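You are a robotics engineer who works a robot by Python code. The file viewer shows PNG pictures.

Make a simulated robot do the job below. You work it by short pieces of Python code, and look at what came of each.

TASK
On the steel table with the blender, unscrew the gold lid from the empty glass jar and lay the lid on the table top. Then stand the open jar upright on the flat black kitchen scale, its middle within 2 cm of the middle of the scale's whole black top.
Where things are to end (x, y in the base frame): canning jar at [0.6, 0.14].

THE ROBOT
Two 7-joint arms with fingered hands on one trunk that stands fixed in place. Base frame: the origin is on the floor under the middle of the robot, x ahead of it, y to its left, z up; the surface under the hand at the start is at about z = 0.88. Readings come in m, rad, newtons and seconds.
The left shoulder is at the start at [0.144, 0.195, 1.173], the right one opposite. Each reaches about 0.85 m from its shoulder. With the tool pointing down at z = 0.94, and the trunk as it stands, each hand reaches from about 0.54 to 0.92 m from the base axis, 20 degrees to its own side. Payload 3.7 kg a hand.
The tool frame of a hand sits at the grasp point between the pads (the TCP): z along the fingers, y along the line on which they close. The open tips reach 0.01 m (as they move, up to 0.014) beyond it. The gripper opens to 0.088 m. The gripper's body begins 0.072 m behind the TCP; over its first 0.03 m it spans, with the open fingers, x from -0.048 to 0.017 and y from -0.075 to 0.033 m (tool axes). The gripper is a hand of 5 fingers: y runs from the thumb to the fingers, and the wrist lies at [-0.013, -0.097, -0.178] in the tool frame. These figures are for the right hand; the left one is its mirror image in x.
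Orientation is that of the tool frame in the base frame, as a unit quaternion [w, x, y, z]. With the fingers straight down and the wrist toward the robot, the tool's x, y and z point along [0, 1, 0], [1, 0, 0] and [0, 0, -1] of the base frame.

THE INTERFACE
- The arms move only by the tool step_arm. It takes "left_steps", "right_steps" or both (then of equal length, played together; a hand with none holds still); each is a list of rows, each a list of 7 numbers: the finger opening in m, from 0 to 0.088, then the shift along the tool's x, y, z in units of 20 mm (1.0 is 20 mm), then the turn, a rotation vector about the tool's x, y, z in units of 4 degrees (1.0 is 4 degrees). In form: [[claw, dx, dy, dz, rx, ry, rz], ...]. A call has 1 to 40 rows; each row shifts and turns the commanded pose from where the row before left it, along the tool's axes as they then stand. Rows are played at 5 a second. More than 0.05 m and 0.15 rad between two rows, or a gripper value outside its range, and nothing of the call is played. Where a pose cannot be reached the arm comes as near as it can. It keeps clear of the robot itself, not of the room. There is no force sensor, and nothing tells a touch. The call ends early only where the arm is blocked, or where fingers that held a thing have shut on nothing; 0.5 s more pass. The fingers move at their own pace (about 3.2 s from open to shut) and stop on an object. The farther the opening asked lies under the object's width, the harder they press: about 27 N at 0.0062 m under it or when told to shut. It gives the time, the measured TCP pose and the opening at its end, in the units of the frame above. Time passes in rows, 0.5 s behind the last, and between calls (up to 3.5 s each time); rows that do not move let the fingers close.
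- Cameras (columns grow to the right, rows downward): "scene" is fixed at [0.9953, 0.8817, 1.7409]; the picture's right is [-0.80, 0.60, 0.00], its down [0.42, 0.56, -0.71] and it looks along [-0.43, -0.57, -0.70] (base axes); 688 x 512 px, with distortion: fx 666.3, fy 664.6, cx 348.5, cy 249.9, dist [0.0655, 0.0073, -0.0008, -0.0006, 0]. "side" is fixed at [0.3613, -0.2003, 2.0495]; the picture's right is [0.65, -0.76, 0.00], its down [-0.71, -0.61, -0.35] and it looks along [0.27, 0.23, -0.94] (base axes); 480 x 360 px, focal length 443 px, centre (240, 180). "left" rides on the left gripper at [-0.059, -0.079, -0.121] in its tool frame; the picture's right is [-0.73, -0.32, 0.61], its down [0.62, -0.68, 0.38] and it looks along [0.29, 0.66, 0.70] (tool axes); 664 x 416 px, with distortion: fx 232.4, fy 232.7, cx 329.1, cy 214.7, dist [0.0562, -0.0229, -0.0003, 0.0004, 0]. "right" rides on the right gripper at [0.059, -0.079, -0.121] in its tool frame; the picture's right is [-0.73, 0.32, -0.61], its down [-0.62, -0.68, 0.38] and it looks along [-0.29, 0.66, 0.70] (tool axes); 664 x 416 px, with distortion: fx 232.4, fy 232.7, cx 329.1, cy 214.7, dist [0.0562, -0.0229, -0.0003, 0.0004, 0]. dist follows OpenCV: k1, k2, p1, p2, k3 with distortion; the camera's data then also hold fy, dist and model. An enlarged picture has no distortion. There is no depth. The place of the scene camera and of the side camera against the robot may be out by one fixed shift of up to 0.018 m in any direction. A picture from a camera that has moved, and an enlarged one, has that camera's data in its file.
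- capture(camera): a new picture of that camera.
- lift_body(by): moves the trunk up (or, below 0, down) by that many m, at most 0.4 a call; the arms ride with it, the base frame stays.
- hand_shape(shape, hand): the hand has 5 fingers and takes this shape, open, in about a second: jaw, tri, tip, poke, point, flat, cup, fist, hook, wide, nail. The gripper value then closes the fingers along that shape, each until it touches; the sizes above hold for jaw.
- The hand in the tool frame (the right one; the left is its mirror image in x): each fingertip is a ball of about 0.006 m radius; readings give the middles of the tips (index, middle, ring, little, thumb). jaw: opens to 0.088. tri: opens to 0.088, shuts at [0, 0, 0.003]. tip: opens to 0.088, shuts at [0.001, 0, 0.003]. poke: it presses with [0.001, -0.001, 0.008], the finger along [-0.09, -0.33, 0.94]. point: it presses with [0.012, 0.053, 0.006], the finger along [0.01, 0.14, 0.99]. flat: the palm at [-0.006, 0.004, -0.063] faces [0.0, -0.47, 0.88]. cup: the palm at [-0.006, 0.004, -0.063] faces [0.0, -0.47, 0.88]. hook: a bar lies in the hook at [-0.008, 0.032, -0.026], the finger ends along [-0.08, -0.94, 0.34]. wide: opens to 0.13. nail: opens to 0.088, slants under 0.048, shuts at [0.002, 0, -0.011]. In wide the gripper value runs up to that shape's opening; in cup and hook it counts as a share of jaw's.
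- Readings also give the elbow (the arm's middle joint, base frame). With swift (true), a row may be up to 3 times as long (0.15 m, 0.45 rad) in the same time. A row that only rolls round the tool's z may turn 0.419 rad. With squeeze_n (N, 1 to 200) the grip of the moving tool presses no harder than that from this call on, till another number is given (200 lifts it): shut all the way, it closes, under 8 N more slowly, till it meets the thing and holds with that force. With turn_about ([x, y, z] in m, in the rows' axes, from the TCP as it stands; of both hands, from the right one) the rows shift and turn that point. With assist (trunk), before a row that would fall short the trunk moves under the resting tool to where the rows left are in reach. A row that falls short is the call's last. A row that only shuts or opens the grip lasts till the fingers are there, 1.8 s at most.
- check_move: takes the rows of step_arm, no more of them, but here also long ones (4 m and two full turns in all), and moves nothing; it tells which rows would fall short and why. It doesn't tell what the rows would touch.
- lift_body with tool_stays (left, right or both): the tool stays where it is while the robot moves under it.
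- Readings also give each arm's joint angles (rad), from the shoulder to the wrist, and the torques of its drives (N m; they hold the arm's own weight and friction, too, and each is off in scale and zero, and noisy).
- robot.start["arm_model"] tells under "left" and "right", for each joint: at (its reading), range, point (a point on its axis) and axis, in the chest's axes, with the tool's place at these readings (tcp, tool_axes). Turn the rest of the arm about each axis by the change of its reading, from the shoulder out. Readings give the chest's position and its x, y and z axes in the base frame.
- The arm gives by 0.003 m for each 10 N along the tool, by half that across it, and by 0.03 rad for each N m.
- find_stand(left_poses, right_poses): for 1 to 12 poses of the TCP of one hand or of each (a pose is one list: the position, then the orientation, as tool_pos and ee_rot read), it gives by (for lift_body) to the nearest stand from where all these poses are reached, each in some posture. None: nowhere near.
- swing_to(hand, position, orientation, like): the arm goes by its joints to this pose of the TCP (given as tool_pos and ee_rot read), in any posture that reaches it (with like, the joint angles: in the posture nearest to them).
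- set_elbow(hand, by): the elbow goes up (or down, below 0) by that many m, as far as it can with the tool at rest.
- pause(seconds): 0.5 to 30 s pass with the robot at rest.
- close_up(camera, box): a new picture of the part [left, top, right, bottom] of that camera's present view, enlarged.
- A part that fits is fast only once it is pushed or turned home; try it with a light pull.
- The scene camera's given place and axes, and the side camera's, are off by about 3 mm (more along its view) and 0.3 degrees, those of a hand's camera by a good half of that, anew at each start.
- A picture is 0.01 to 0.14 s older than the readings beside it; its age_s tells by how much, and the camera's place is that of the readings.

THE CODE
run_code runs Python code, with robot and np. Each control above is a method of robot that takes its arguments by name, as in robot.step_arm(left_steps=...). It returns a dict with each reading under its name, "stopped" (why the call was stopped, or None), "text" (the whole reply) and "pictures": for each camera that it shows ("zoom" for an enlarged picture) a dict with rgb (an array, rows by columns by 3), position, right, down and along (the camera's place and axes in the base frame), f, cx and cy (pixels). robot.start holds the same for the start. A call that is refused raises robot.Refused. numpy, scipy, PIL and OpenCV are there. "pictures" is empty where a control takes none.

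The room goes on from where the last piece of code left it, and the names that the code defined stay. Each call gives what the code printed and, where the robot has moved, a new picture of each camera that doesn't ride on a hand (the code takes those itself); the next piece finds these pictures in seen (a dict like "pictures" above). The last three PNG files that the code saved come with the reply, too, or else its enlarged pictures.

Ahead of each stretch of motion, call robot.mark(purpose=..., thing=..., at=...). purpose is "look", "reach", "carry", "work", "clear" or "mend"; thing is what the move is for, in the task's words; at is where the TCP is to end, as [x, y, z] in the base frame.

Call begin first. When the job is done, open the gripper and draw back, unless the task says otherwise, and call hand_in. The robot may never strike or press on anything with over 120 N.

Request:
begin()

```text
The code runs in /workdir/runs/start0.
clock: 0.0
left_tool_pos: [0.4812, 0.2053, 1.1954]
left_ee_rot: [0.0, 0.707, 0.707, 0.0]
left_width: 0.0875
left_shape: jaw
left_fingertips: [[-0.0055, 0.0493, 0.0022], [0.0088, 0.0504, 0.0035], [0.0233, 0.0497, 0.0002], [0.0359, 0.0477, -0.0156], [0.0004, -0.0504, 0.0002]]
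left_joint angles: [1.843, 0.974, -0.698, 2.311, 1.461, -2.011, 1.145]
left_joint torques: [10.81, 0.01, 3.24, -2.35, -0.5, 0.2, 0.02]
left_elbow: [0.3481, 0.4614, 1.1833]
right_tool_pos: [0.5194, -0.1757, 1.127]
right_ee_rot: [0.001, 0.707, 0.707, -0.001]
right_width: 0.0878
right_shape: jaw
right_fingertips: [[0.0051, 0.0491, 0.0021], [-0.0093, 0.0496, 0.0025], [-0.0232, 0.0501, 0.001], [-0.0358, 0.0491, -0.0163], [-0.0002, -0.0499, 0.0011]]
right_joint angles: [1.564, 0.841, -0.663, 2.33, 1.164, -2.011, 1.11]
right_joint torques: [13.29, 2.27, 4.84, -1.14, -0.4, 0.24, 0.0]
right_elbow: [0.3747, -0.4319, 1.12]
trunk travel left (down, up): [-0.194, 0.222]
chest position: [0.1251, 0.0003, 1.1791]
chest axes: [[0.9483, -0.0002, -0.3174], [0.0002, 1.0, 0.0], [0.3174, -0.0001, 0.9483]]
at 0 s; pictures: scene, side
```

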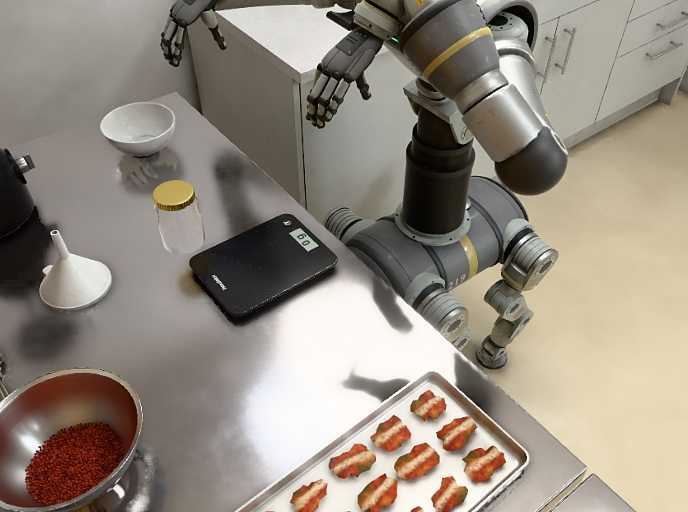

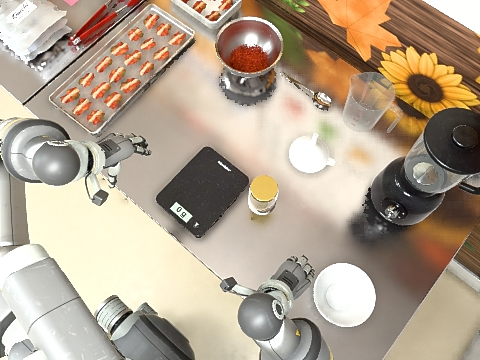

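```python
import pprint
from PIL import Image
print(robot.start.keys())
pprint.pprint(robot.start["arm_model"])
for k,p in robot.start['pictures'].items():
    print(k,{a:(b if a!='rgb' else b.shape) for a,b in p.items()})
z1=robot.close_up(camera='scene',box=[130,160,250,280])
print(z1['text'])
z2=robot.close_up(camera='side',box=[225,160,305,240])
z3=robot.close_up(camera='scene',box=[170,190,360,340])
print({a:(b if a!='rgb' else b.shape) for a,b in z1['pictures']['zoom'].items()})
```

```text
dict_keys(['stopped', 'text', 'clock', 'left_tool_pos', 'left_ee_rot', 'left_width', 'left_shape', 'left_fingertips', 'left_joint angles', 'left_joint torques', 'left_elbow', 'right_tool_pos', 'right_ee_rot', 'right_width', 'right_shape', 'right_fingertips', 'right_joint angles', 'right_joint torques', 'right_elbow', 'trunk travel left (down, up)', 'chest position', 'chest axes', 'pictures', 'arm_model'])
{'left': {'at': [1.84359,
                 0.97459,
                 -0.69778,
                 2.31029,
                 1.46084,
                 -2.0101,
                 1.14476],
          'axis': [[0.0, -1.0, 0.0],
                   [-0.2694, 0.0, 0.963],
                   [-0.5408, -0.8274, -0.1513],
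                   [0.7837, -0.4303, -0.4479],
                   [0.1388, 0.8242, -0.5491],
                   [-0.5158, -0.4132, -0.7505],
                   [-0.8242, 0.0001, 0.5664]],
          'point': [[0.02, 0.125, 0.0],
                    [0.02, 0.195, 0.0],
                    [0.074, 0.2776, 0.0151],
                    [0.2091, 0.4595, 0.0768],
                    [0.2137, 0.3896, 0.1519],
                    [0.1847, 0.2174, 0.2666],
                    [0.23, 0.2174, 0.2355]],
          'range': [[-1.15192, 2.96706],
                    [-0.40143, 2.56563],
                    [-2.56563, 2.56563],
                    [0.03491, 2.51327],
                    [-2.86234, 2.86234],
                    [-2.00713, 2.00713],
                    [-3.00197, 3.00197]],
          'slides': [False, False, False, False, False, False, False],
          'tcp': [0.333, 0.2048, 0.1287],
          'tool_axes': [[0.0001, 1.0, 0.0],
                        [0.9483, -0.0001, 0.3174],
                        [0.3174, 0.0, -0.9483]]},
 'right': {'at': [1.56382, 0.84055, -0.6634, 2.33001, 1.16379, -2.0101, 1.1102],
           'axis': [[0.0, -1.0, 0.0],
                    [-0.0069, 0.0, -1.0],
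                    [0.667, -0.7451, -0.0046],
                    [-0.5827, -0.5255, 0.6199],
                    [-0.1223, 0.8108, 0.5724],
                    [0.5071, -0.4447, 0.7383],
                    [0.8242, -0.0003, -0.5663]],
           'point': [[0.02, -0.125, 0.0],
                     [0.02, -0.195, 0.0],
                     [0.0866, -0.2694, -0.0005],
                     [0.2559, -0.4306, 0.022],
                     [0.268, -0.3587, 0.0944],
                     [0.2424, -0.1893, 0.2139],
                     [0.2877, -0.1893, 0.1828]],
           'range': [[-1.15192, 2.96706],
                     [-0.40143, 2.56563],
                     [-2.56563, 2.56563],
                     [0.03491, 2.51327],
                     [-2.86234, 2.86234],
                     [-2.00713, 2.00713],
                     [-3.00197, 3.00197]],
           'slides': [False, False, False, False, False, False, False],
           'tcp': [0.3907, -0.1767, 0.0761],
           'tool_axes': [[0.0003, 1.0, 0.0],
                         [0.9483, -0.0003, 0.3174],
                         [0.3174, -0.0001, -0.9483]]}}
scene {'position': array([0.9953, 0.8817, 1.7409]), 'right': array([-0.7966,  0.6045,  0.    ]), 'down': array([ 0.4233,  0.5578, -0.7139]), 'along': array([-0.4315, -0.5687, -0.7003]), 'f': 666.3, 'cx': 348.5, 'cy': 249.9, 'fy': 664.6, 'dist': array([ 0.0655,  0.0073, -0.0008, -0.0006,  0.    ]), 'model': 'radial', 'age_s': 0.11, 'rgb': (512, 688, 3)}
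right {'position': array([ 0.4399, -0.1172,  1.2489]), 'right': array([ 0.3224, -0.7266,  0.6068]), 'down': array([-0.6818, -0.6229, -0.3837]), 'along': array([ 0.6567, -0.2901, -0.6961]), 'f': 232.4, 'cx': 329.1, 'cy': 214.7, 'fy': 232.7, 'dist': array([ 0.0562, -0.0229, -0.0003,  0.0004,  0.    ]), 'model': 'radial', 'age_s': 0.103, 'rgb': (416, 664, 3)}
left {'position': array([0.4012, 0.146 , 1.3167]), 'right': array([-0.3234, -0.7252, -0.6078]), 'down': array([-0.6806,  0.6245, -0.383 ]), 'along': array([ 0.6574,  0.2898, -0.6956]), 'f': 232.4, 'cx': 329.1, 'cy': 214.7, 'fy': 232.7, 'dist': array([ 0.0562, -0.0229, -0.0003,  0.0004,  0.    ]), 'model': 'radial', 'age_s': 0.129, 'rgb': (416, 664, 3)}
side {'position': array([ 0.3613, -0.2003,  2.0495]), 'right': array([ 0.6509, -0.7591,  0.    ]), 'down': array([-0.711 , -0.6096, -0.3505]), 'along': array([ 0.2661,  0.2281, -0.9366]), 'f': 443.0, 'cx': 240.0, 'cy': 180.0, 'age_s': 0.133, 'rgb': (360, 480, 3)}
4.25 times; it has an f, cx and cy of its own
{'position': array([0.9953, 0.8817, 1.7409]), 'right': array([-0.7966,  0.6045,  0.    ]), 'down': array([ 0.4233,  0.5578, -0.7139]), 'along': array([-0.4315, -0.5687, -0.7003]), 'f': 2830.5, 'cx': 1013.0, 'cy': 381.4, 'age_s': 0.11, 'rgb': (510, 688, 3)}
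at 0 s; pictures: 002_zoom.png, 003_zoom.png, 004_zoom.png
```

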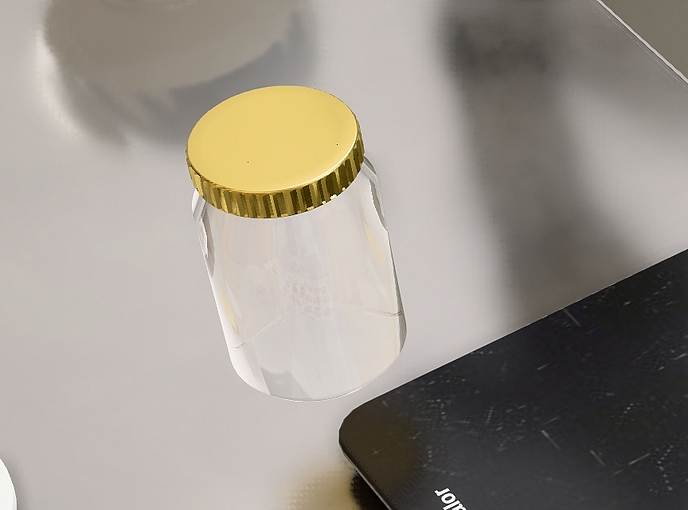

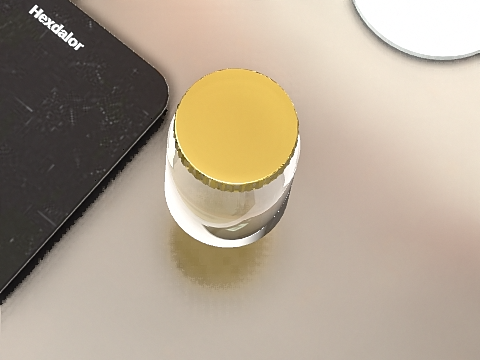

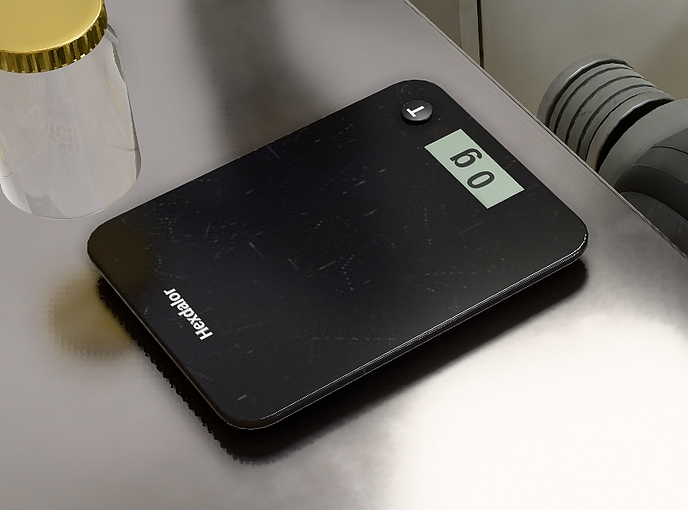

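```python
import cv2
from scipy.spatial.transform import Rotation as Rot
def save(p,name,s=1):
    im=Image.fromarray(p['rgb'] if isinstance(p,dict) else p)
    if s!=1: im=im.resize((int(im.width*s),int(im.height*s)),Image.LANCZOS)
    im.save(name)
L0=robot.capture(camera='left')['pictures']['left']
R0=robot.capture(camera='right')['pictures']['right']
save(L0,'L0.png',1.5);save(R0,'R0.png',1.5)
z4=robot.close_up(camera='side',box=[140,135,270,245])['pictures']['zoom']
save(z4,'z4.png',1.5)
z1=z1['pictures']['zoom'];z2=z2['pictures']['zoom'];z3=z3['pictures']['zoom']
```

```text
at 0 s; pictures: L0.png, R0.png, z4.png
```

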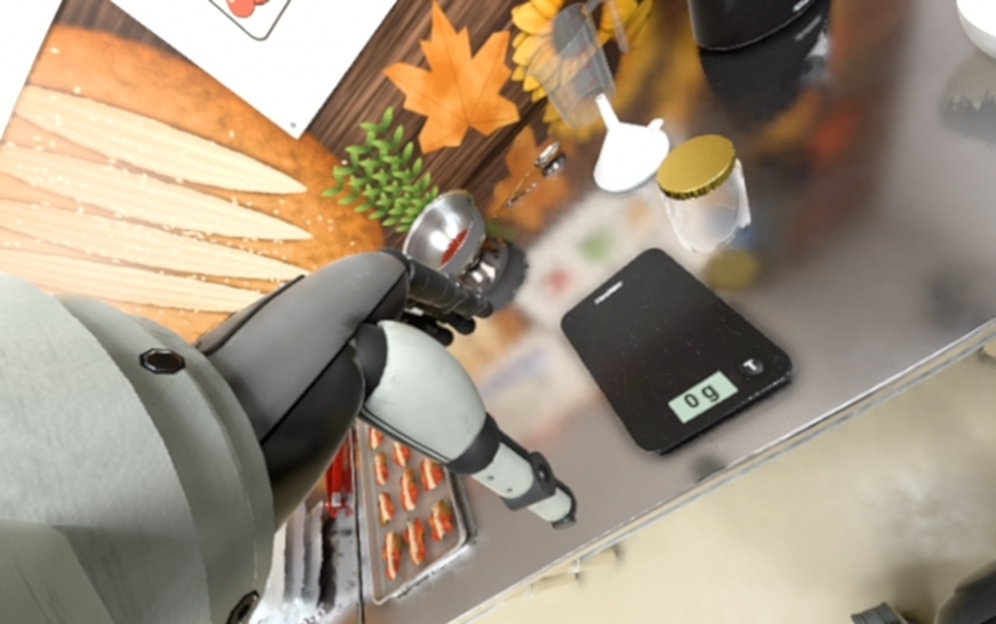

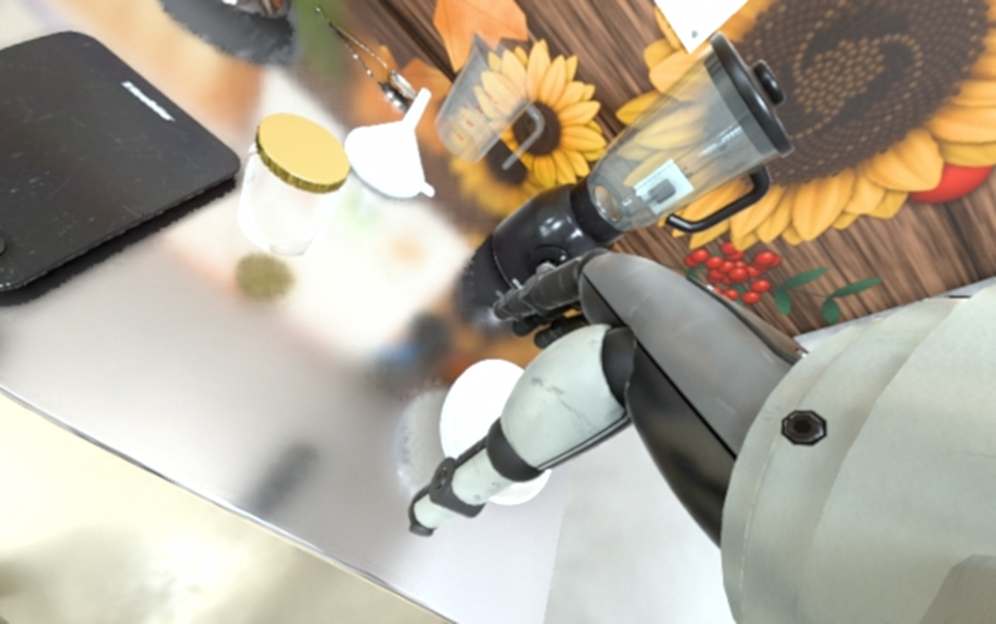

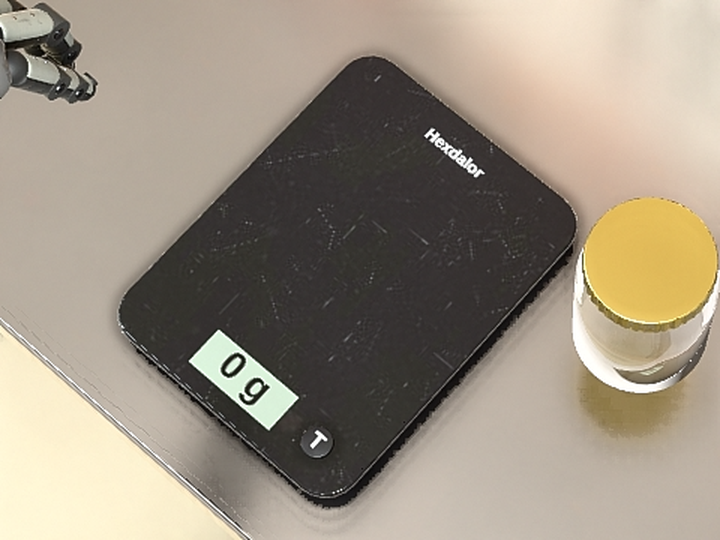

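```python
zl=robot.close_up(camera='left',box=[410,80,530,180])['pictures']['zoom']
zr=robot.close_up(camera='right',box=[135,65,255,180])['pictures']['zoom']
zls=robot.close_up(camera='left',box=[360,150,540,315])['pictures']['zoom']
for z in (zl,zr,zls): print({a:(b if a!='rgb' else b.shape) for a,b in z.items()})
```

```text
{'position': array([0.4012, 0.146 , 1.3167]), 'right': array([-0.3234, -0.7252, -0.6078]), 'down': array([-0.6806,  0.6245, -0.383 ]), 'along': array([ 0.6574,  0.2898, -0.6956]), 'f': 983.3, 'cx': -248.4, 'cy': 557.1, 'age_s': 0.129, 'rgb': (415, 664, 3)}
{'position': array([ 0.4399, -0.1172,  1.2489]), 'right': array([ 0.3224, -0.7266,  0.6068]), 'down': array([-0.6818, -0.6229, -0.3837]), 'along': array([ 0.6567, -0.2901, -0.6961]), 'f': 857.1, 'cx': 814.2, 'cy': 539.2, 'age_s': 0.103, 'rgb': (415, 664, 3)}
{'position': array([0.4012, 0.146 , 1.3167]), 'right': array([-0.3234, -0.7252, -0.6078]), 'down': array([-0.6806,  0.6245, -0.383 ]), 'along': array([ 0.6574,  0.2898, -0.6956]), 'f': 590.1, 'cx': 33.4, 'cy': 163.1, 'age_s': 0.129, 'rgb': (415, 664, 3)}
at 0 s; pictures: 008_zoom.png, 009_zoom.png, 010_zoom.png
```

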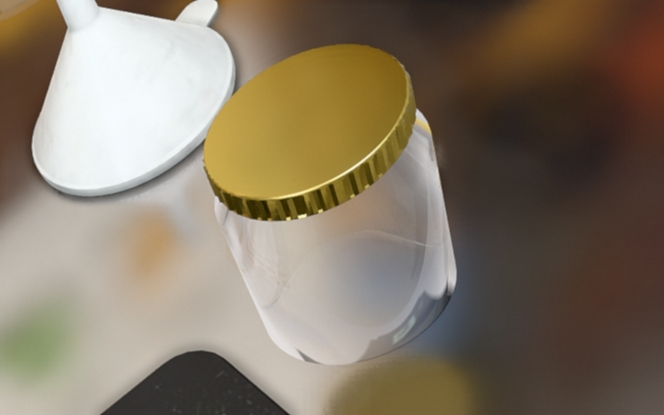

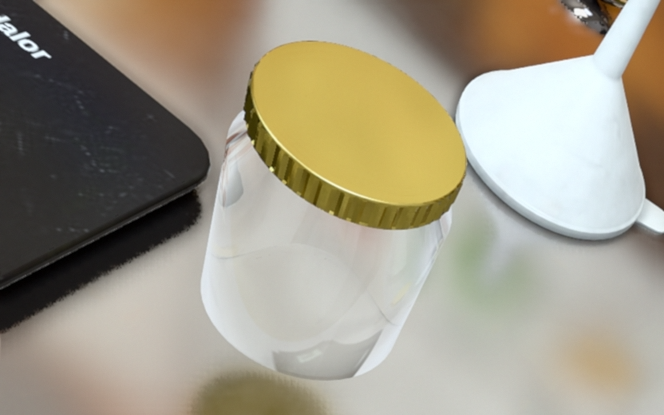

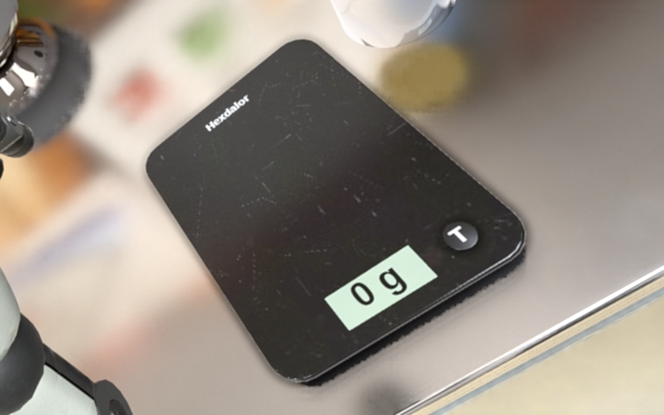

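```python
def ray(p,u,v):
    if 'dist' in p:
        K=np.array([[p['f'],0,p['cx']],[0,p['fy'],p['cy']],[0,0,1]])
        x,y=cv2.undistortPoints(np.array([[[u,v]]],float),K,np.array(p['dist']))[0,0]
    else: x=(u-p['cx'])/p['f'];y=(v-p['cy'])/p['f']
    d=x*p['right']+y*p['down']+p['along']
    return np.array(p['position']),d/np.linalg.norm(d)
def proj(p,P):
    P=np.atleast_2d(P)-p['position']
    x=P@p['right']/(P@p['along']);y=P@p['down']/(P@p['along'])
    if 'dist' in p:
        k1,k2,p1,p2,k3=p['dist'];r2=x*x+y*y;s=1+k1*r2+k2*r2**2+k3*r2**3
        x,y=x*s+2*p1*x*y+p2*(r2+2*x*x),y*s+p1*(r2+2*y*y)+2*p2*x*y
    return np.c_[p['cx']+p['f']*x,p['cy']+p.get('fy',p['f'])*y]
def tri(obs):
    A=np.zeros((3,3));b=np.zeros(3);rs=[ray(*o) for o in obs]
    for o,d in rs:
        M=np.eye(3)-np.outer(d,d);A+=M;b+=M@o
    P=np.linalg.solve(A,b)
    return P,[round(float(np.linalg.norm(np.cross(P-o,d))),4) for o,d in rs]
def onz(p,u,v,z):
    o,d=ray(p,u,v);return o+d*(z-o[2])/d[2]
np.set_printoptions(precision=4,suppress=True)
print(tri([(zl,307,122),(zr,359,123)]))
print(tri([(z1,273,139),(z2,237,126)]))
print(tri([(zl,307,122),(zr,359,123),(z1,273,139),(z2,237,126)]))
# scale: T button, display
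print('T',tri([(z3,417,110),(z4,317/1.5,440/1.5)]),tri([(z3,417,110),(z4,317/1.5,440/1.5),(zls,460,235)]))
for a,b,c in [((424,147),(298,398),(409,246)),((461,128),(270,431),(437,277)),((524,189),(189,361),(349,330)),((487,208),(218,330),(324,297))]:
    print(tri([(z3,*a),(z4,b[0]/1.5,b[1]/1.5)]),tri([(z3,*a),(z4,b[0]/1.5,b[1]/1.5),(zls,*c)]))
```

```text
(array([0.6837, 0.0018, 1.0003]), [0.0001, 0.0001])
(array([ 0.6893, -0.0086,  1.0021]), [0.0075, 0.0075])
(array([ 0.6878, -0.0031,  1.    ]), [0.0047, 0.0061, 0.0123, 0.0049])
T (array([0.5213, 0.08  , 0.9064]), [0.0079, 0.0079]) (array([0.5212, 0.0842, 0.9058]), [0.0104, 0.0066, 0.0068])
(array([0.5327, 0.1045, 0.9032]), [0.0083, 0.0083]) (array([0.5325, 0.1087, 0.9029]), [0.0109, 0.0069, 0.0068])
(array([0.5086, 0.1036, 0.9032]), [0.0077, 0.0077]) (array([0.5088, 0.1085, 0.9034]), [0.0104, 0.0068, 0.0076])
(array([0.5088, 0.164 , 0.9037]), [0.008, 0.008]) (array([0.5089, 0.1683, 0.9048]), [0.0103, 0.007, 0.0065])
(array([0.5324, 0.1642, 0.9036]), [0.0083, 0.0083]) (array([0.5327, 0.1683, 0.9049]), [0.0103, 0.0075, 0.0061])
at 0 s; pictures: none, as the robot has not moved
```

```python
zrs=robot.close_up(camera='right',box=[0,10,170,205])['pictures']['zoom']
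save(zrs,'zrs.png',1.5)
def circ(c,r,n=90):
    t=np.linspace(0,2*np.pi,n);return np.c_[c[0]+r*np.cos(t),c[1]+r*np.sin(t),np.full(n,c[2])]
def overlay(p,curves,name,s=2):
    im=cv2.resize(p['rgb'],None,fx=s,fy=s,interpolation=cv2.INTER_CUBIC).copy()
    for i,C in enumerate(curves):
        col=[(255,0,0),(0,0,255),(0,160,0),(255,0,255),(0,200,200)][i%5]
        for u,v in proj(p,C): 
            if abs(u)<5000 and abs(v)<5000: cv2.circle(im,(int(round((u+.5)*s-.5)),int(round((v+.5)*s-.5))),1,col,-1)
    Image.fromarray(im).save(name)
J=np.array([0.6837,0.0018])
cs=[circ([*J,1.0003],0.035),circ([*J,0.987],0.0355),circ([*J,0.88],0.036),circ([*J,0.89],0.04),circ([*J,0.97],0.04)]
overlay(zl,cs,'a.png');overlay(zr,cs,'b.png')
```

```text
at 0 s; pictures: zrs.png, a.png, b.png
```

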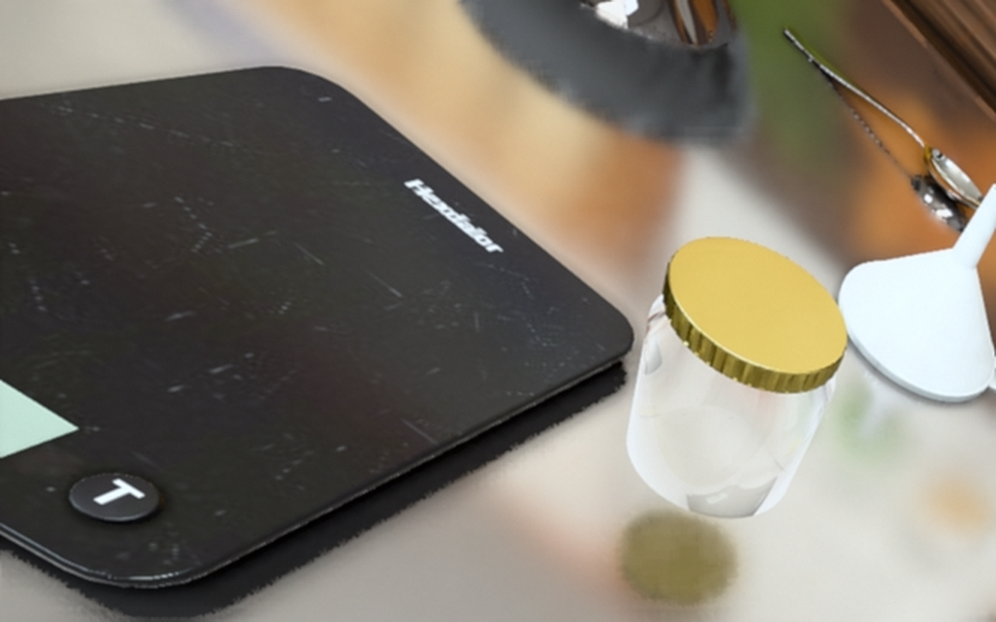

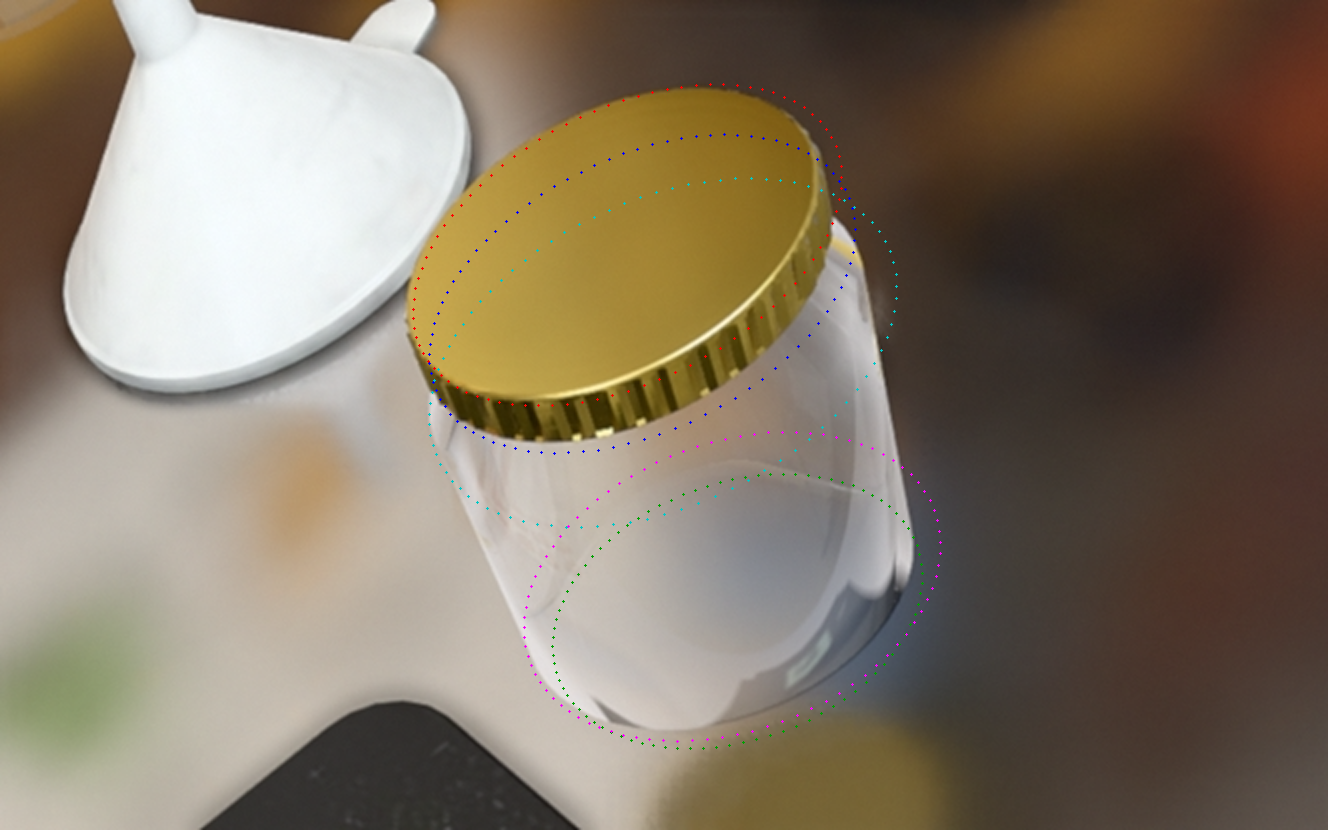

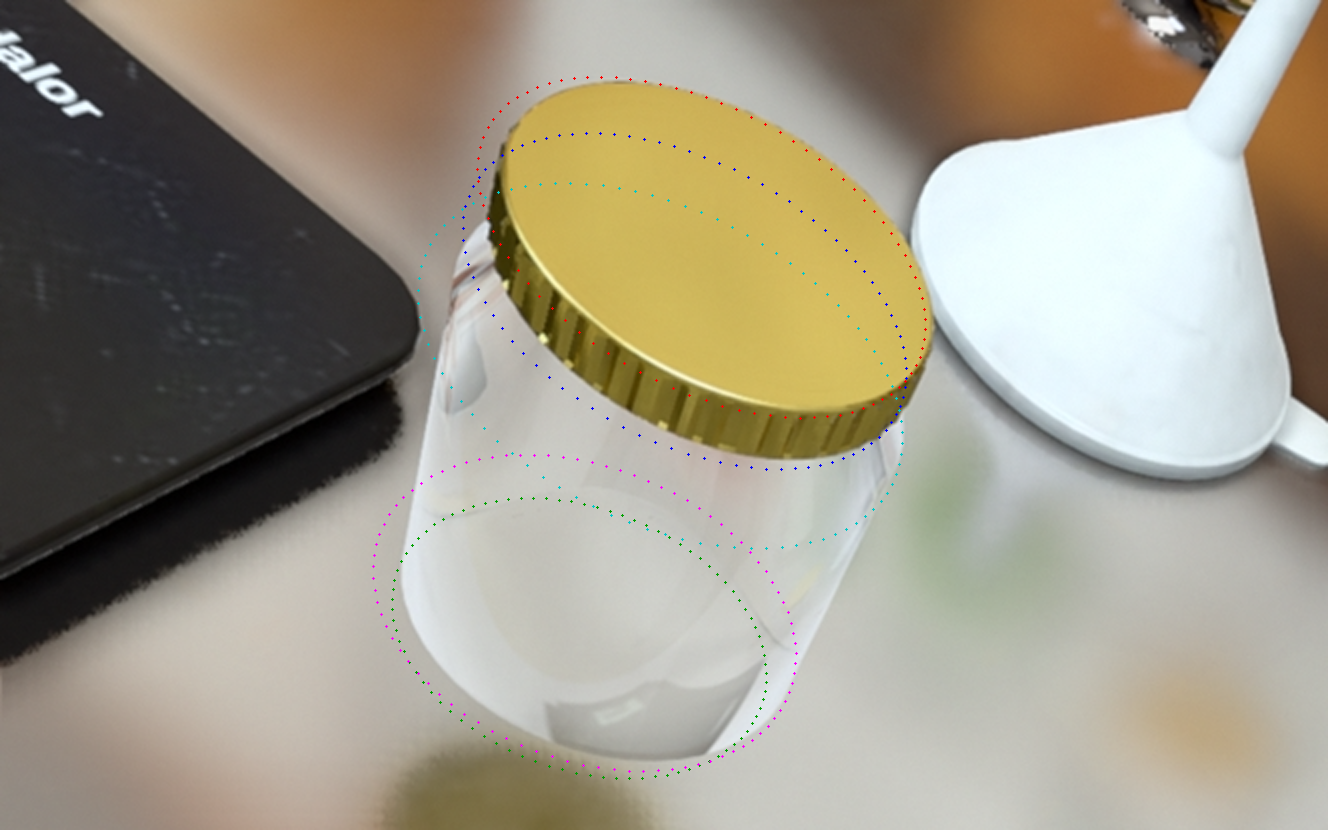

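```python
from scipy.optimize import least_squares
h=lambda L:[((u+.5)/2-.5,(v+.5)/2-.5) for u,v in L]
D={'l':dict(top=h([(410,290),(430,235),(500,165),(600,108),(700,87),(770,100),(812,140)]),lb=h([(440,402),(500,436),(560,441),(640,425),(740,372),(800,310),(830,250)]),side=h([(445,455),(520,620),(870,290),(910,520)]),bot=h([(600,718),(680,730),(780,700),(880,620)])),
'r':dict(top=h([(505,140),(550,95),(630,82),(750,113),(850,178),(915,255),(933,320)]),lb=h([(490,240),(540,335),(620,405),(720,450),(800,458),(880,435)]),side=h([(445,330),(405,550),(880,490),(800,665)]),bot=h([(410,620),(470,695),(560,745),(660,760),(750,735)])),
'sc':dict(top=[(188,145),(215,105),(280,86),(335,98),(359,125)],lb=[(192,185),(225,211),(265,218),(320,205),(358,175)],side=[(205,260),(232,360),(385,215),(405,320)],bot=[(260,392),(305,402),(360,387),(400,355)]),
'si':dict(top=[(237,69),(185,95),(175,125),(299,125),(280,82)],lb=[(237,191),(200,178),(280,172)],side=[(166,170),(293,190)],bot=[(228,247),(180,227),(270,230)])}
def sh(p,s):
    q=dict(p);q['position']=np.array(p['position'])+s;return q
pts=[dict(sc=(417,110),si=(317/1.5,440/1.5),l=(460,235),r=(115/1.5,495/1.5)),
dict(sc=(424,147),si=(298/1.5,398/1.5),l=(409,246),r=(78/1.5,428/1.5)),
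dict(sc=(461,128),si=(270/1.5,431/1.5),l=(437,277)),
dict(sc=(524,189),si=(189/1.5,361/1.5),l=(349,330)),
dict(sc=(487,208),si=(218/1.5,330/1.5),l=(324,297)),
dict(sc=(187,315),si=(454/1.5,155/1.5),l=(228,112),r=(453/1.5,217/1.5))]
def res(x):
    jx,jy,zt,rl,zb,rb,z0=x[:7];S={'sc':x[7:10],'si':x[10:13],'l':x[13:16],'r':x[16:19]}
    r=[]
    for k,p in (('l',zl),('r',zr),('sc',z1),('si',z2)):
        p=sh(p,S[k]);d=D[k]
        for nm,z,rr in (('top',zt,rl-0.0005),('lb',zb,rl),('bot',z0,rb)):
            for u,v in d[nm]: r.append((np.linalg.norm(onz(p,u,v,z)[:2]-[jx,jy])-rr)/0.0005)
        for u,v in d['side']:
            o,dd=ray(p,u,v);n=np.array([-dd[1],dd[0]]);n/=np.linalg.norm(n);r.append((abs(n@(o[:2]-[jx,jy]))-rb)/0.0005)
    for i,q in enumerate(pts):
        P=x[19+3*i:22+3*i]
        for k,uv in q.items():
            o,dd=ray(sh({'sc':z3,'si':z4,'l':zls,'r':zrs}[k],S[k]),*uv);r+=list(np.cross(P-o,dd)/0.0007)
    r+=list(S['sc']/0.012)+list(S['si']/0.012)+list(S['l']/0.002)+list(S['r']/0.002)
    return np.array(r)
x0=np.r_[.684,.002,1,.034,.987,.037,.885,np.zeros(12),np.tile([.52,.1,.9],6)]
f=least_squares(res,x0);X=f.x
print(X[:7]);print(X[7:19].reshape(4,3));print(X[19:].reshape(-1,3));print(np.sqrt(np.mean(f.fun**2)))
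Ssc,Ssi=X[7:10],X[10:13]
zs=X[19:].reshape(-1,3)[1:,2].mean()
# scale edges
for nm,p,L in (('side',sh(z4,Ssi),np.array([(140,272),(335,73),(400,68),(560,194),(565,254),(360,478),(295,485),(135,345)])/1.5),('l',sh(zls,X[13:16]),[(160,146),(275,52),(325,52),(510,211),(510,255),(315,376),(265,358),(155,186)])):
    print(nm);print(np.array([onz(p,u,v,zs) for u,v in L]))
```

```text
[0.6874 0.0011 0.9993 0.0346 0.987  0.0376 0.8872]
[[-0.0106  0.0081 -0.0085]
 [ 0.0073  0.0079 -0.0113]
 [-0.0006 -0.0005  0.001 ]
 [ 0.0007  0.0001 -0.0005]]
[[0.5205 0.0897 0.9032]
 [0.532  0.1143 0.9005]
 [0.5081 0.1141 0.9004]
 [0.5084 0.1738 0.9009]
 [0.5322 0.1738 0.9012]
 [0.6946 0.1443 0.9004]]
0.814947986701269
side
[[0.5277 0.2297 0.9007]
 [0.6871 0.2292 0.9007]
 [0.7137 0.203  0.9007]
 [0.7143 0.0832 0.9007]
 [0.6889 0.0579 0.9007]
 [0.5205 0.0589 0.9007]
 [0.4951 0.0827 0.9007]
 [0.4956 0.2022 0.9007]]
l
[[0.7117 0.2049 0.9007]
 [0.7129 0.0859 0.9007]
 [0.6831 0.0614 0.9007]
 [0.5174 0.0615 0.9007]
 [0.4978 0.079  0.9007]
 [0.4962 0.2082 0.9007]
 [0.5208 0.2286 0.9007]
 [0.6823 0.2276 0.9007]]
at 0 s; pictures: none, as the robot has not moved
```

```python
J=np.array([0.6874,0.0011]); SC=np.array([0.6047,0.1443]); 
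AM=robot.start['arm_model']
def q2R(q): return Rot.from_quat([q[1],q[2],q[3],q[0]]).as_matrix()
def R2q(R):
    q=Rot.from_matrix(R).as_quat();return [float(q[3]),float(q[0]),float(q[1]),float(q[2])]
def fk(hand,q,st):
    m=AM[hand];R=np.eye(3);t=np.zeros(3);P=[]
    for i in range(7):
        a=np.array(m['axis'][i]);a=a/np.linalg.norm(a);p=np.array(m['point'][i]);P.append(R@p+t)
        Ri=Rot.from_rotvec(a*(q[i]-m['at'][i])).as_matrix()
        t=t+R@(p-Ri@p);R=R@Ri
    C=np.array(st['chest axes']).T;c=np.array(st['chest position'])
    return C@(R@np.array(m['tcp'])+t)+c, C@R@np.array(m['tool_axes']).T, np.array(P)@C.T+c
st=robot.start
print(fk('left',st['left_joint angles'],st)[:2])
Rz=lambda d:Rot.from_euler('z',d,degrees=True).as_matrix()
Rdown=np.array([[0,1,0],[1,0,0],[0,0,-1.]])
def Rtop(psi): return Rz(psi)@Rdown
def RsideL(a,pitch):
    p=np.radians(pitch);z=np.array([np.cos(p),0,-np.sin(p)]);y=np.array([0,1.,0]);return Rz(a)@np.c_[np.cross(y,z),y,z]
def rows_from(p0,R0,poses,ws):
    rows=[];p,R=np.array(p0),R0
    for (p1,R1),w in zip(poses,np.broadcast_to(ws,len(poses))):
        rows.append([float(w),*map(float,R.T@(np.array(p1)-p)/0.02),*map(float,np.degrees(Rot.from_matrix(R.T@R1).as_rotvec())/4)]);p,R=np.array(p1),R1
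    return rows
cmd={hd:(np.array(st[hd+'_tool_pos']),q2R(st[hd+'_ee_rot'])) for hd in('left','right')}
G=np.array([*J,0.996])
for sgn in (1,-1):
    poses=[(G+[0,0,.06],Rtop(0)),(G,Rtop(0))]+[(G,Rtop(sgn*a)) for a in range(10,271,10)]
    print(sgn,robot.check_move(right_steps=rows_from(*cmd['right'],poses,0.088))['text'])
for a in (-45,-60,-75,-90):
  for pt in (10,20):
    R=RsideL(a,pt);H=np.array([*J,0.945])
    print(a,pt,robot.check_move(left_steps=rows_from(*cmd['left'],[(H-0.1*R[:,2],R),(H,R),(H+[0,0,.04],R),([*SC,0.985],R),([*SC,0.965],R)],0.088))['text'])
```

```text
(array([0.4816, 0.2049, 1.1951]), array([[ 0.0008,  1.    , -0.001 ],
       [ 1.    , -0.0008,  0.0011],
       [ 0.001 , -0.001 , -1.    ]]))
1 right hand would fall short: row 17, 18, 19, 20, 21, 22, 23, 24, 25, 26, 27, 28, 29 (row 17: the arm is stretched; short by 0.003 m and 0.122 rad; another posture of the arm reaches the last pose; with assist the robot looks for a place from which the rows are in reach)
right fingertips at the last pose, as now bent (base frame): [[0.693, -0.049, 0.995], [0.679, -0.05, 0.994], [0.665, -0.05, 0.997], [0.652, -0.048, 1.013], [0.688, 0.05, 0.996]]
-1 right hand would fall short: row 14, 15, 16, 17, 18, 19, 20, 21, 22, 23, 24, 25, 26, 27, 28, 29 (row 14: joint 2, 3, 6 at its end (1 is at the shoulder); short by 0.001 m and 0.052 rad; another posture of the arm reaches the last pose; with assist the robot looks for a place from which the rows are in reach)
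right fingertips at the last pose, as now bent (base frame): [[0.683, 0.049, 0.995], [0.697, 0.05, 0.994], [0.711, 0.05, 0.997], [0.724, 0.048, 1.013], [0.688, -0.05, 0.996]]
-45 10 left hand would fall short: row 1 (row 1: joint 4 at its end (1 is at the shoulder); short by 0.155 m and 0.82 rad; another posture of the arm reaches the last pose; with assist the robot looks for a place from which the rows are in reach)
left fingertips at the last pose, as now bent (base frame): [[0.642, 0.176, 0.97], [0.642, 0.178, 0.956], [0.638, 0.182, 0.943], [0.624, 0.193, 0.933], [0.571, 0.108, 0.965]]
-45 20 every row is in reach
left fingertips at the last pose, as now bent (base frame): [[0.643, 0.176, 0.969], [0.641, 0.179, 0.956], [0.635, 0.185, 0.944], [0.62, 0.197, 0.937], [0.571, 0.108, 0.965]]
-60 10 every row is in reach
left fingertips at the last pose, as now bent (base frame): [[0.649, 0.166, 0.97], [0.649, 0.168, 0.956], [0.647, 0.172, 0.943], [0.636, 0.187, 0.933], [0.563, 0.118, 0.965]]
-60 20 every row is in reach
left fingertips at the last pose, as now bent (base frame): [[0.65, 0.165, 0.969], [0.648, 0.169, 0.956], [0.645, 0.176, 0.944], [0.633, 0.192, 0.937], [0.562, 0.118, 0.965]]
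-75 10 every row is in reach
left fingertips at the last pose, as now bent (base frame): [[0.653, 0.154, 0.97], [0.654, 0.155, 0.956], [0.653, 0.16, 0.943], [0.646, 0.177, 0.933], [0.557, 0.13, 0.965]]
-75 20 every row is in reach
left fingertips at the last pose, as now bent (base frame): [[0.654, 0.153, 0.969], [0.654, 0.157, 0.956], [0.652, 0.164, 0.944], [0.645, 0.183, 0.937], [0.557, 0.13, 0.965]]
-90 10 every row is in reach
left fingertips at the last pose, as now bent (base frame): [[0.654, 0.141, 0.97], [0.655, 0.142, 0.956], [0.655, 0.148, 0.943], [0.653, 0.166, 0.933], [0.555, 0.143, 0.965]]
-90 20 every row is in reach
left fingertips at the last pose, as now bent (base frame): [[0.654, 0.14, 0.969], [0.655, 0.144, 0.956], [0.655, 0.152, 0.944], [0.653, 0.171, 0.937], [0.555, 0.143, 0.965]]
at 0 s; pictures: scene, side
```

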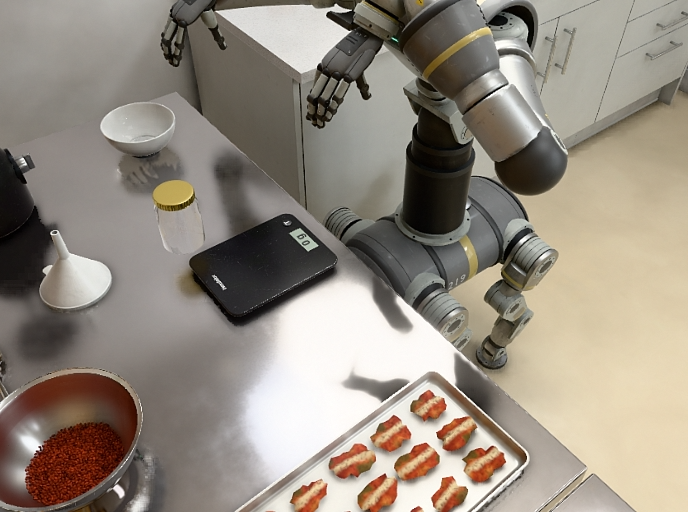

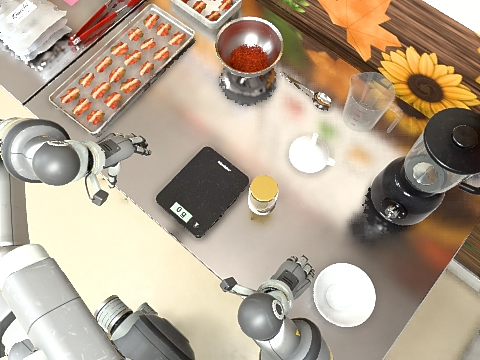

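```python
from scipy.spatial.transform import Slerp
si=sh(st['pictures']['side'],Ssi)
for nm,uv,z in (('funnel c',(309,154),.885),('funnel near',(293,167),.885),('bowl c',(345,295),.93),('bowl rim',(325,270),.93),('blender base',(400,195),.9),('blender near',(370,205),.885),('edge',(205,268),.88),('edge',(130,200),.88)):
    print(nm,onz(si,*uv,z))
def ease(n):
    t=np.arange(1,n+1)/n;return t*t*(3-2*t)
def bez(P,s):
    P=[np.array(p,float) for p in P]
    while len(P)>1:P=[(1-s)*a+s*b for a,b in zip(P,P[1:])]
    return P[0]
def path(p0,R0,ctrl,R1,n,S=None):
    rv=Rot.from_matrix(R0.T@R1).as_rotvec()
    return [(bez([p0]+list(ctrl),s),R0@Rot.from_rotvec(rv*s).as_matrix()) for s in (ease(n) if S is None else S)]
RL=RsideL(-65,18);ap=np.array([np.cos(np.radians(-65)),np.sin(np.radians(-65)),0])
H=np.array([*J,0.938])+0.004*ap
preL=H-0.065*ap+[0,0,0.027]
PL=path(*cmd['left'],[preL-0.08*ap+[0,0,0.05],preL],RL,20)
PSI0,PSI1=-70,125
PR=path(*cmd['right'],[[*J,1.11],[*J,1.04]],Rtop(PSI0),20)
rl=rows_from(*cmd['left'],PL,0.088);rr=rows_from(*cmd['right'],PR,0.088)
def lim(r):
    r=np.array(r);return np.linalg.norm(r[:,1:4],axis=1).max()*.02,np.radians(np.linalg.norm(r[:,4:],axis=1).max()*4)
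print(lim(rl),lim(rr))
print(robot.check_move(left_steps=rl,right_steps=rr)['text'])
```

```text
funnel c [ 0.8837 -0.009   0.885 ]
funnel near [0.8228 0.0008 0.885 ]
bowl c [ 0.6229 -0.3111  0.93  ]
bowl rim [ 0.6397 -0.2379  0.93  ]
blender base [ 0.9411 -0.2724  0.9   ]
blender near [ 0.8714 -0.2274  0.885 ]
edge [ 0.4531 -0.0002  0.88  ]
edge [0.4566 0.2808 0.88  ]
(np.float64(0.02712979669378923), np.float64(0.09870709865131529)) (np.float64(0.02441465642967472), np.float64(0.09132456668269102))
every row is in reach
left fingertips at the last pose, as now bent (base frame): [[0.708, 0.073, 0.969], [0.708, 0.077, 0.956], [0.705, 0.083, 0.943], [0.695, 0.1, 0.936], [0.617, 0.034, 0.965]]
right fingertips at the last pose, as now bent (base frame): [[0.71, -0.044, 1.039], [0.697, -0.05, 1.038], [0.684, -0.055, 1.041], [0.671, -0.057, 1.057], [0.671, 0.047, 1.04]]
at 0 s; pictures: scene, side
```

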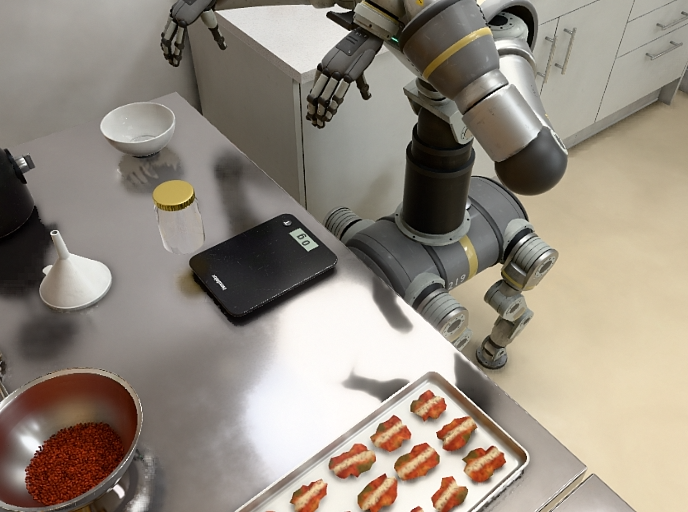

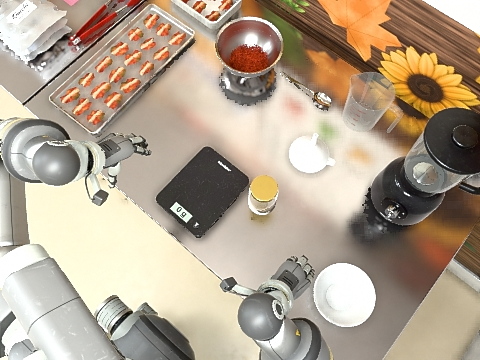

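```python
pl=PL[3::4]+[(H,RL)];pr=PR[3::4]+[(G,Rtop(PSI0))]
for a in list(np.linspace(PSI0,PSI1,14)[1:])+list(np.linspace(PSI1,PSI0,14)[1:]):
    pl.append((H,RL));pr.append((G,Rtop(a)))
c=robot.check_move(left_steps=rows_from(*cmd['left'],pl,0.088),right_steps=rows_from(*cmd['right'],pr,0.088))
print(c['text'],c.keys())
```

```text
every row is in reach
left fingertips at the last pose, as now bent (base frame): [[0.736, 0.014, 0.942], [0.735, 0.018, 0.929], [0.732, 0.024, 0.916], [0.722, 0.041, 0.909], [0.645, -0.025, 0.938]]
right fingertips at the last pose, as now bent (base frame): [[0.709, -0.044, 0.995], [0.697, -0.05, 0.994], [0.683, -0.055, 0.997], [0.67, -0.057, 1.013], [0.671, 0.047, 0.996]] dict_keys(['stopped', 'text', 'every row is in reach', 'left fingertips at the last pose, as now bent (base frame)', 'right fingertips at the last pose, as now bent (base frame)', 'pictures'])
at 0 s; pictures: scene, side
```

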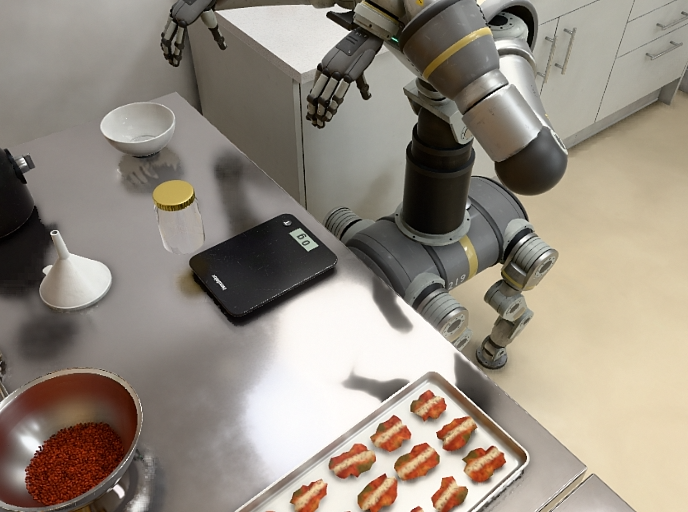

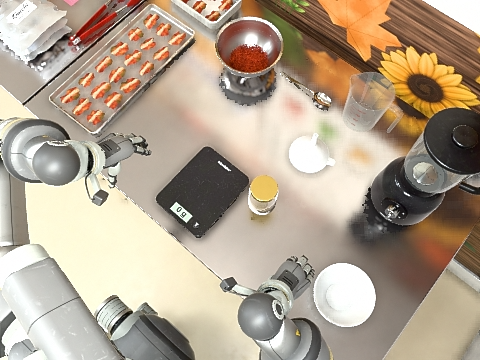

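```python
W={'left':0.088,'right':0.088}
def go(L=None,R=None,wl=None,wr=None,**kw):
    global last
    a={}
    for hd,P,w in (('left',L,wl),('right',R,wr)):
        if P is not None: a[hd+'_steps']=rows_from(*cmd[hd],P,W[hd] if w is None else w)
    r=robot.step_arm(**a,**kw);last=r
    for hd,P in (('left',L),('right',R)):
        if P is not None:
            cmd[hd]=(np.array(P[-1][0],float),P[-1][1]);W[hd]=a[hd+'_steps'][-1][0]
    print(r['text']);print('stopped:',r['stopped'])
    for hd in cmd:
        print(hd,'err',np.array(r[hd+'_tool_pos'])-cmd[hd][0],np.degrees(Rot.from_matrix(q2R(r[hd+'_ee_rot'])@cmd[hd][1].T).as_rotvec()))
    return r
robot.mark(purpose='reach',thing='glass jar and its gold lid',at=[float(v) for v in H])
r=go(PL,PR)
def jarc(J,dz=0): return [circ([*J,0.9993+dz],0.0342),circ([*J,0.987+dz],0.0346),circ([*J,0.8872+dz],0.0376)]
L1=robot.capture(camera='left')['pictures']['left'];R1=robot.capture(camera='right')['pictures']['right']
overlay(L1,jarc(J),'a.png');overlay(R1,jarc(J),'b.png')
```

```text
clock: 4.5
left_tool_pos: [0.6622, 0.056, 0.9651]
left_ee_rot: [0.495, 0.435, 0.682, -0.318]
left_width: 0.0875
left_shape: jaw
left_fingertips: [[-0.0055, 0.0493, 0.0022], [0.0088, 0.0504, 0.0035], [0.0233, 0.0497, 0.0002], [0.0359, 0.0477, -0.0156], [0.0004, -0.0504, 0.0002]]
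left_joint angles: [0.817, 0.684, -0.742, 2.011, 0.173, -0.661, 2.063]
left_joint torques: [12.34, 3.68, 4.31, 2.95, -0.29, 0.53, 0.0]
left_elbow: [0.2903, 0.3857, 0.9432]
right_tool_pos: [0.6884, 0.0005, 1.0418]
right_ee_rot: [-0.001, 0.985, 0.173, -0.001]
right_width: 0.0878
right_shape: jaw
right_fingertips: [[0.0051, 0.0491, 0.0021], [-0.0093, 0.0496, 0.0025], [-0.0232, 0.0501, 0.001], [-0.0358, 0.0491, -0.0163], [-0.0002, -0.0499, 0.0011]]
right_joint angles: [2.114, 0.005, -1.791, 1.112, 1.37, -1.897, 2.231]
right_joint torques: [19.49, 0.58, 5.61, -2.36, -0.42, -0.16, 0.01]
right_elbow: [0.4677, -0.1689, 1.2401]
left joints allow a turn about the tool's z of: [5.934, -2.094]
right joints allow a turn about the tool's z of: [0.698, -3.665]
trunk travel left (down, up): [-0.194, 0.222]
chest position: [0.125, 0.0003, 1.1792]
chest axes: [[0.9484, 0.0, -0.317], [0.0, 1.0, 0.0], [0.317, 0.0, 0.9484]]
stopped: None
left err [ 0.0006 -0.0004  0.0001] [-0.1277  0.1365 -0.191 ]
right err [ 0.001  -0.0006  0.0018] [ 0.0929  0.1327 -0.077 ]
at 4 s; pictures: scene, side, a.png, b.png
```

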